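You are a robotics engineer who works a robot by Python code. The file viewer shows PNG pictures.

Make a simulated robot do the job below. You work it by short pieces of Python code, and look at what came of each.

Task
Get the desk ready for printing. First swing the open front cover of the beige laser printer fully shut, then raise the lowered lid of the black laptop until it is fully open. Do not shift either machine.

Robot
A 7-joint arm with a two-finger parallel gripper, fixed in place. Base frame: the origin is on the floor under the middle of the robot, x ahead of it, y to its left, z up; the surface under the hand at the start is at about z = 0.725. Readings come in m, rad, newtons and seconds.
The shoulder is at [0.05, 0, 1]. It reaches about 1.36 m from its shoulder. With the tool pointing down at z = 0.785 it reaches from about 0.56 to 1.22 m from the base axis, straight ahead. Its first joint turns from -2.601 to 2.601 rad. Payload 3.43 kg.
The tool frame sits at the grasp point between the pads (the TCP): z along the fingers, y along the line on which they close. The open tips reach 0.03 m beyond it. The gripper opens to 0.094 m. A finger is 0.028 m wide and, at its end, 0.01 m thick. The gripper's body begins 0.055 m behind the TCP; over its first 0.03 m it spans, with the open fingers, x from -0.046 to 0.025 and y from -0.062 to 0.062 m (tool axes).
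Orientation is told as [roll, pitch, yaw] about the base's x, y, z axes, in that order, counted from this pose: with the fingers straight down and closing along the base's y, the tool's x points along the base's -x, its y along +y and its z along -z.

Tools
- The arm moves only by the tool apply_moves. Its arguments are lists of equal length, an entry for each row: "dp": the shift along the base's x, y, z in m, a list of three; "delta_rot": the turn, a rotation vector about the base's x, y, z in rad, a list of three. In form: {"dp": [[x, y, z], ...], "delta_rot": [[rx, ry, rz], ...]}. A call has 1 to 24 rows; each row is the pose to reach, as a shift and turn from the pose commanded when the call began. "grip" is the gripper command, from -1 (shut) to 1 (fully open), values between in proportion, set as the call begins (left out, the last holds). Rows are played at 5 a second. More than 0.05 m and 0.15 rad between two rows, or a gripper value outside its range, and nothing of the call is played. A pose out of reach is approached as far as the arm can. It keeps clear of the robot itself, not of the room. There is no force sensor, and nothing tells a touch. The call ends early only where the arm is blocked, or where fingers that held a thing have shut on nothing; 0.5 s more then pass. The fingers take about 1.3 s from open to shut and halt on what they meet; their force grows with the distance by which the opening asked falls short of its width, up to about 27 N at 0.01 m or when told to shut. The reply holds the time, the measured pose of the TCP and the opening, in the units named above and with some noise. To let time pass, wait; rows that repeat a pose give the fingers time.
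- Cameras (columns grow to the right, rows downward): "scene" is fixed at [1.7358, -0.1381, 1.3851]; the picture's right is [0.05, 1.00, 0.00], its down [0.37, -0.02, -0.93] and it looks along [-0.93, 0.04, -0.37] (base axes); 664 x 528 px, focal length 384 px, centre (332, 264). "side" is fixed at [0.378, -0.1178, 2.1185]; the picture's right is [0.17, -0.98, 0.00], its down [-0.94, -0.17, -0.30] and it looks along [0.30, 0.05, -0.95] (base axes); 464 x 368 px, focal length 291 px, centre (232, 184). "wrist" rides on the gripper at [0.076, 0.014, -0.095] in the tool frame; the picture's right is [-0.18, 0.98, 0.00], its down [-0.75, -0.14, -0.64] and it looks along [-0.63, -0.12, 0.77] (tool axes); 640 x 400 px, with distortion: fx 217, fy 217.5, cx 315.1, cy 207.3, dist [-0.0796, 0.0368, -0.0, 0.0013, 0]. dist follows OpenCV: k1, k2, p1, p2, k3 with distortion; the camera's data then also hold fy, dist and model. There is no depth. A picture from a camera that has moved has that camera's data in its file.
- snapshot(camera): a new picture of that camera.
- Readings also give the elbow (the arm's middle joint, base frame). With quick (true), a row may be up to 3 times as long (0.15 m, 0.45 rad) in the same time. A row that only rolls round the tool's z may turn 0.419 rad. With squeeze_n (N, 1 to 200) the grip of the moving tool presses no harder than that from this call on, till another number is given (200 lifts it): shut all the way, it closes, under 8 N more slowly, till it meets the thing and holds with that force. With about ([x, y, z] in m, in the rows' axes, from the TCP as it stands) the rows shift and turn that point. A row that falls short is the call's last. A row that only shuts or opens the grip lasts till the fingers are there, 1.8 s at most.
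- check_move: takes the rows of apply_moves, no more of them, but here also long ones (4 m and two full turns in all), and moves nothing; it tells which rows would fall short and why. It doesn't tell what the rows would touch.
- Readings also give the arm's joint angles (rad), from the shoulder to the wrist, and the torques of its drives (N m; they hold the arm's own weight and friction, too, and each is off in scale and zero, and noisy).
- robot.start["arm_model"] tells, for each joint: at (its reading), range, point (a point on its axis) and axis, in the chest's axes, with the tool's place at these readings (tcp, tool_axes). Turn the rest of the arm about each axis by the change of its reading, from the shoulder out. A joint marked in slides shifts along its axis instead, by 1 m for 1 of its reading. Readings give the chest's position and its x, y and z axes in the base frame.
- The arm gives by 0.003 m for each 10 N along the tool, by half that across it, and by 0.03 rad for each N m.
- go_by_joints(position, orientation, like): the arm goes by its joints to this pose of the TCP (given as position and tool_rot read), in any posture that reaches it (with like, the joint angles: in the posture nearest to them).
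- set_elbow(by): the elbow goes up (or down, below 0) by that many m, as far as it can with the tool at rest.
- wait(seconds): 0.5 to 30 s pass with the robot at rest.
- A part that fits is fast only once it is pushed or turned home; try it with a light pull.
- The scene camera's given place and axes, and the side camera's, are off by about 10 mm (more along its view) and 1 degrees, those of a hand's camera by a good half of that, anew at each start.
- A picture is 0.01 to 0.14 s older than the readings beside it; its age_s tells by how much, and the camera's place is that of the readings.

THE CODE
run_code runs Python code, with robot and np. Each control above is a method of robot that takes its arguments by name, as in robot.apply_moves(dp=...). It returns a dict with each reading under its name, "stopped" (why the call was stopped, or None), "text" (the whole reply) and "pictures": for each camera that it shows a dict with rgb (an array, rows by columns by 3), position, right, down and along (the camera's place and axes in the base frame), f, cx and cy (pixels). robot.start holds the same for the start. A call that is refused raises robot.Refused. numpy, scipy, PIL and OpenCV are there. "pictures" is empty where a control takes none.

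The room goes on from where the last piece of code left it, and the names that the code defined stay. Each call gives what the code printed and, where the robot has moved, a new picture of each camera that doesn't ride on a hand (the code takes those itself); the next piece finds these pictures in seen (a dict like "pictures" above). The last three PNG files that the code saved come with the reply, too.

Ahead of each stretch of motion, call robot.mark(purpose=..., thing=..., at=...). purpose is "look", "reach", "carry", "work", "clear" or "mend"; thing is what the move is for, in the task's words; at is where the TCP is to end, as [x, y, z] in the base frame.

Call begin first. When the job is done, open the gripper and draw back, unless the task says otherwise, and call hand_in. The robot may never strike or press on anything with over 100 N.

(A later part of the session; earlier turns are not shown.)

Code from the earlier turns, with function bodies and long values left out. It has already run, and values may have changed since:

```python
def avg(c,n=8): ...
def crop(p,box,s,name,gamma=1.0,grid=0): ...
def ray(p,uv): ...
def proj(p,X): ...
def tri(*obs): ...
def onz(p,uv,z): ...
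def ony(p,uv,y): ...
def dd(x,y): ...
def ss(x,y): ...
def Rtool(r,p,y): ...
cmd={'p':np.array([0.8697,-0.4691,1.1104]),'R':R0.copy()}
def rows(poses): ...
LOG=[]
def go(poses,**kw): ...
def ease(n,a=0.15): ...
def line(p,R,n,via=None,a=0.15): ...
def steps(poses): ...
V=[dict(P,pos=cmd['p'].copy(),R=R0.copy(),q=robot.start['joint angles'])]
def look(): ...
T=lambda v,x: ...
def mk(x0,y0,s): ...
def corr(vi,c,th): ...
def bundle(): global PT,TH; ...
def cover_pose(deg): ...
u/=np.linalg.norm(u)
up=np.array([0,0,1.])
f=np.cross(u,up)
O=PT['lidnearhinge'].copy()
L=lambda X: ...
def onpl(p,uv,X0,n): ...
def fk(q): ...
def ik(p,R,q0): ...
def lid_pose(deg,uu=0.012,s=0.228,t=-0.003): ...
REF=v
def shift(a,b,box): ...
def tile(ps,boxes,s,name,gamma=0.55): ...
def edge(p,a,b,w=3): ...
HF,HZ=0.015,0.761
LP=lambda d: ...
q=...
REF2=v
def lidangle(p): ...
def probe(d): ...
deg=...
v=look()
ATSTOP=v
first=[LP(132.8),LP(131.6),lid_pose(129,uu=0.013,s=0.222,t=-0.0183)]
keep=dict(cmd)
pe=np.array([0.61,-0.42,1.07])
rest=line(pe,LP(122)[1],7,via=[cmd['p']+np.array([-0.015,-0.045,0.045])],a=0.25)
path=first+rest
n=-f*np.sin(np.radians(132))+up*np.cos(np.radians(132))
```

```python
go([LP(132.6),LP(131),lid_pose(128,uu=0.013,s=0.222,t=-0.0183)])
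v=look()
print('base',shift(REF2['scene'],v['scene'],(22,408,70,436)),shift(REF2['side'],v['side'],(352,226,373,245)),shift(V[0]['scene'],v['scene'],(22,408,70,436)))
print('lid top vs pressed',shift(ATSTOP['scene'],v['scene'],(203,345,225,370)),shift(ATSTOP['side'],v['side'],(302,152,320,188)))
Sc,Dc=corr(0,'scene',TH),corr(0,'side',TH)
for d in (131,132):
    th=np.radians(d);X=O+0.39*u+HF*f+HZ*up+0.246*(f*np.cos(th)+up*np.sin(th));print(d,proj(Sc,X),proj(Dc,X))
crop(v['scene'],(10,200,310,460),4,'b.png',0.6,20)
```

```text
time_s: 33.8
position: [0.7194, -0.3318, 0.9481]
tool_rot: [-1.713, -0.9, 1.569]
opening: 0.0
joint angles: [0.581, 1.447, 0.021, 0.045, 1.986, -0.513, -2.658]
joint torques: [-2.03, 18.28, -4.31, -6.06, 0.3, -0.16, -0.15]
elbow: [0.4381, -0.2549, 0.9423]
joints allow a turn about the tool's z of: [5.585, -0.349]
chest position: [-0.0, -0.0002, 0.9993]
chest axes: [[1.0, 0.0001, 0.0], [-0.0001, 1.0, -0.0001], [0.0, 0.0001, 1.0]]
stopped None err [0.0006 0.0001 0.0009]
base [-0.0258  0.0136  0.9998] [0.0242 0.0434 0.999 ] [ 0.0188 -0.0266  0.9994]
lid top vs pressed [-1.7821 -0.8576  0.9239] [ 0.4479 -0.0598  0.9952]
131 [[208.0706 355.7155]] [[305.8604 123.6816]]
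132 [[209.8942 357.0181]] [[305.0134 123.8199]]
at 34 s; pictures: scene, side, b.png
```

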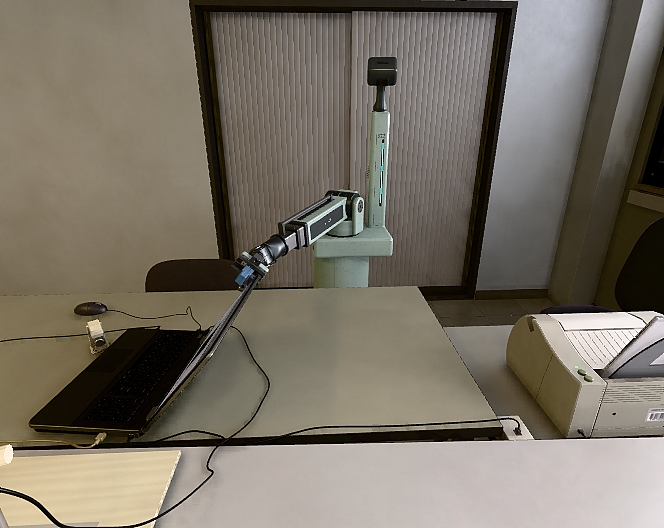

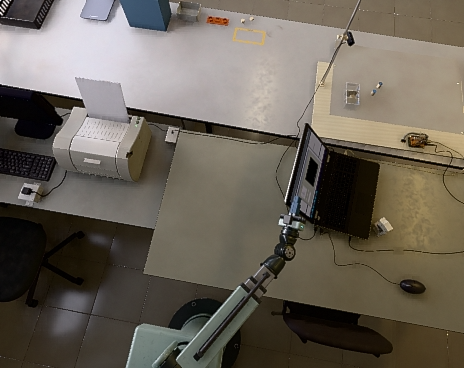

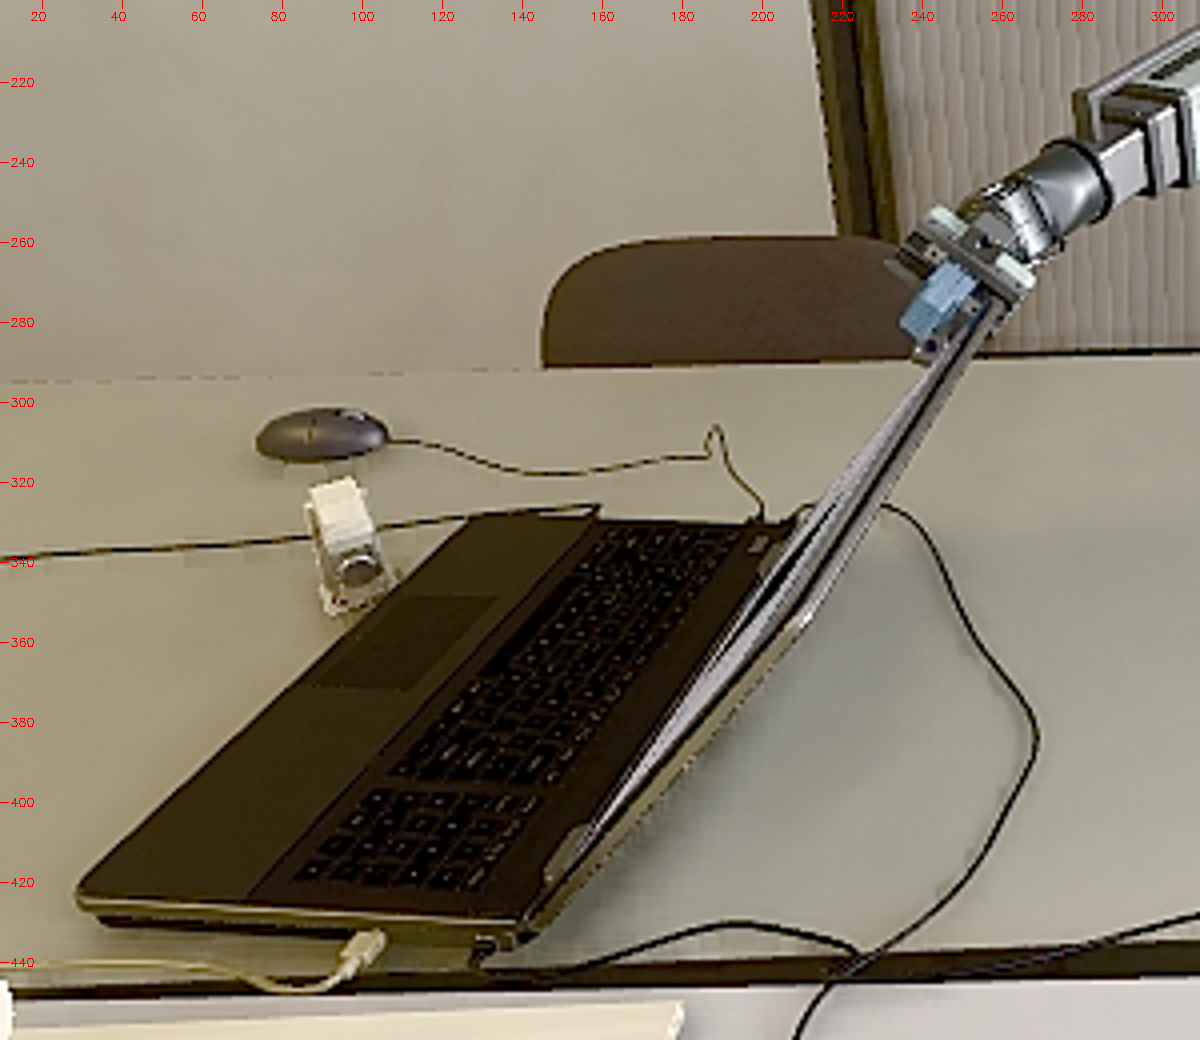

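```python
SET=v
path=line(pe,LP(122)[1],7,via=[cmd['p']+np.array([-0.015,-0.045,0.045])],a=0.25)
print(steps(path)); go(path,grip=1)
v=look()
print('laptop base',shift(V[0]['scene'],v['scene'],(22,408,70,436)))
print('lid',shift(SET['scene'],v['scene'],(203,345,225,370)))
print('printer body',shift(V[0]['scene'],v['scene'],(545,385,655,440)),'cover',shift(REF['scene'],v['scene'],(550,305,640,335)))
crop(v['scene'],(0,150,664,470),2,'a.png',0.7)
crop(v['side'],(0,60,464,320),3,'b.png',0.7)
```

```text
(np.float64(0.03597989093137648), 0.019946620022792495)
time_s: 35.5
position: [0.6082, -0.421, 1.0719]
tool_rot: [-1.727, -1.01, 1.579]
opening: 0.0941
joint angles: [0.831, 1.672, 0.007, 0.031, 1.581, -0.703, -2.07]
joint torques: [-2.61, 16.66, 5.81, 0.03, 0.69, 0.23, -0.26]
elbow: [0.3431, -0.3225, 1.0441]
joints allow a turn about the tool's z of: [5.061, -0.873]
chest position: [-0.0, -0.0003, 0.9993]
chest axes: [[1.0, 0.0, 0.0], [0.0, 1.0, 0.0], [0.0, 0.0, 1.0]]
stopped None err [-0.0018 -0.001   0.0019]
laptop base [ 0.0208 -0.0239  0.9994]
lid [ 0.0201 -0.0093  0.9999]
printer body [ 0.0126 -0.0076  0.9997] cover [-0.0028  0.0215  0.9999]
at 36 s; pictures: scene, side, a.png, b.png
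```

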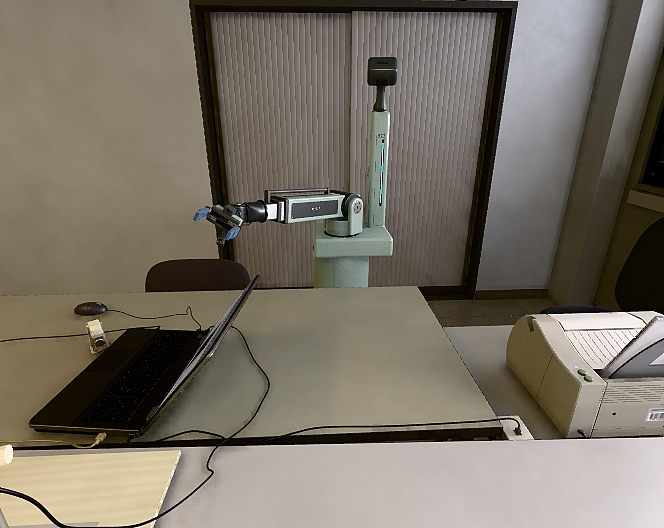

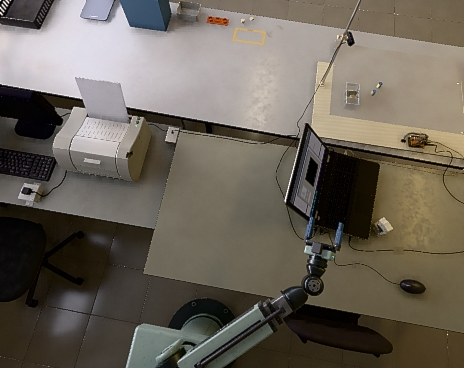

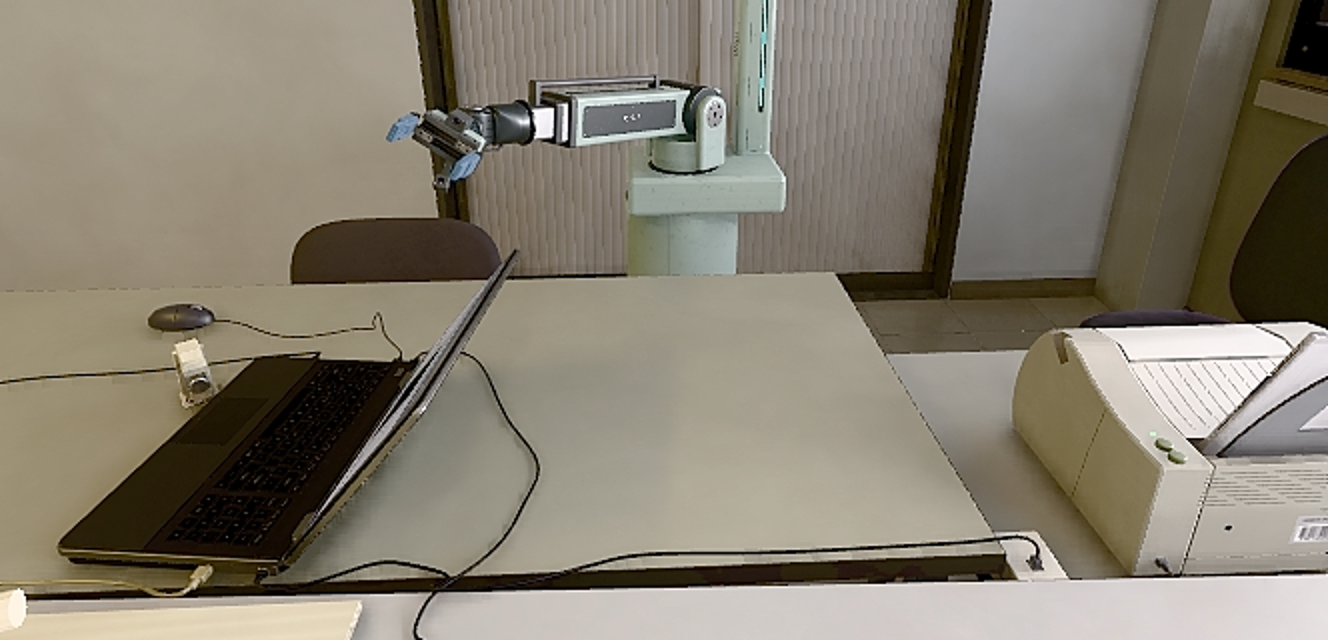

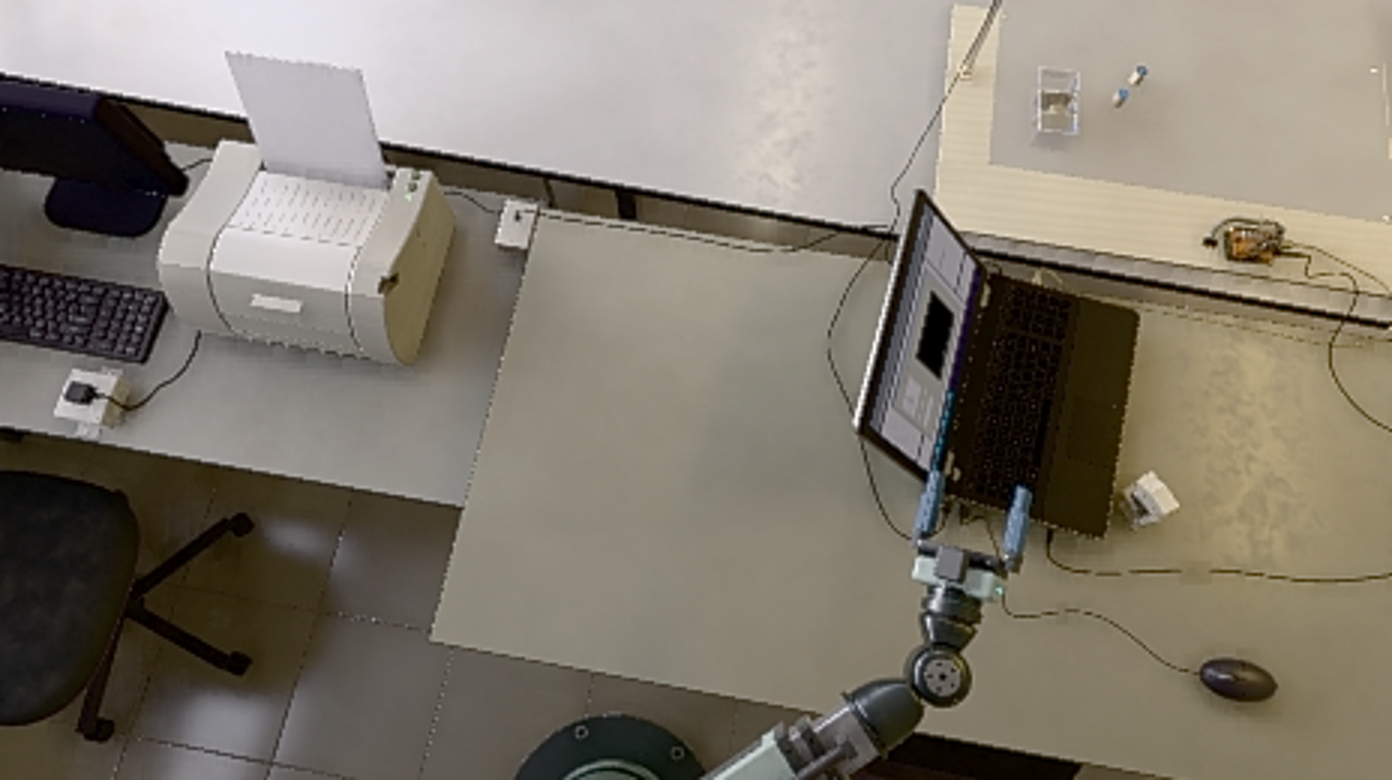

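Request:
hand_in()

```text
Handed in.
```

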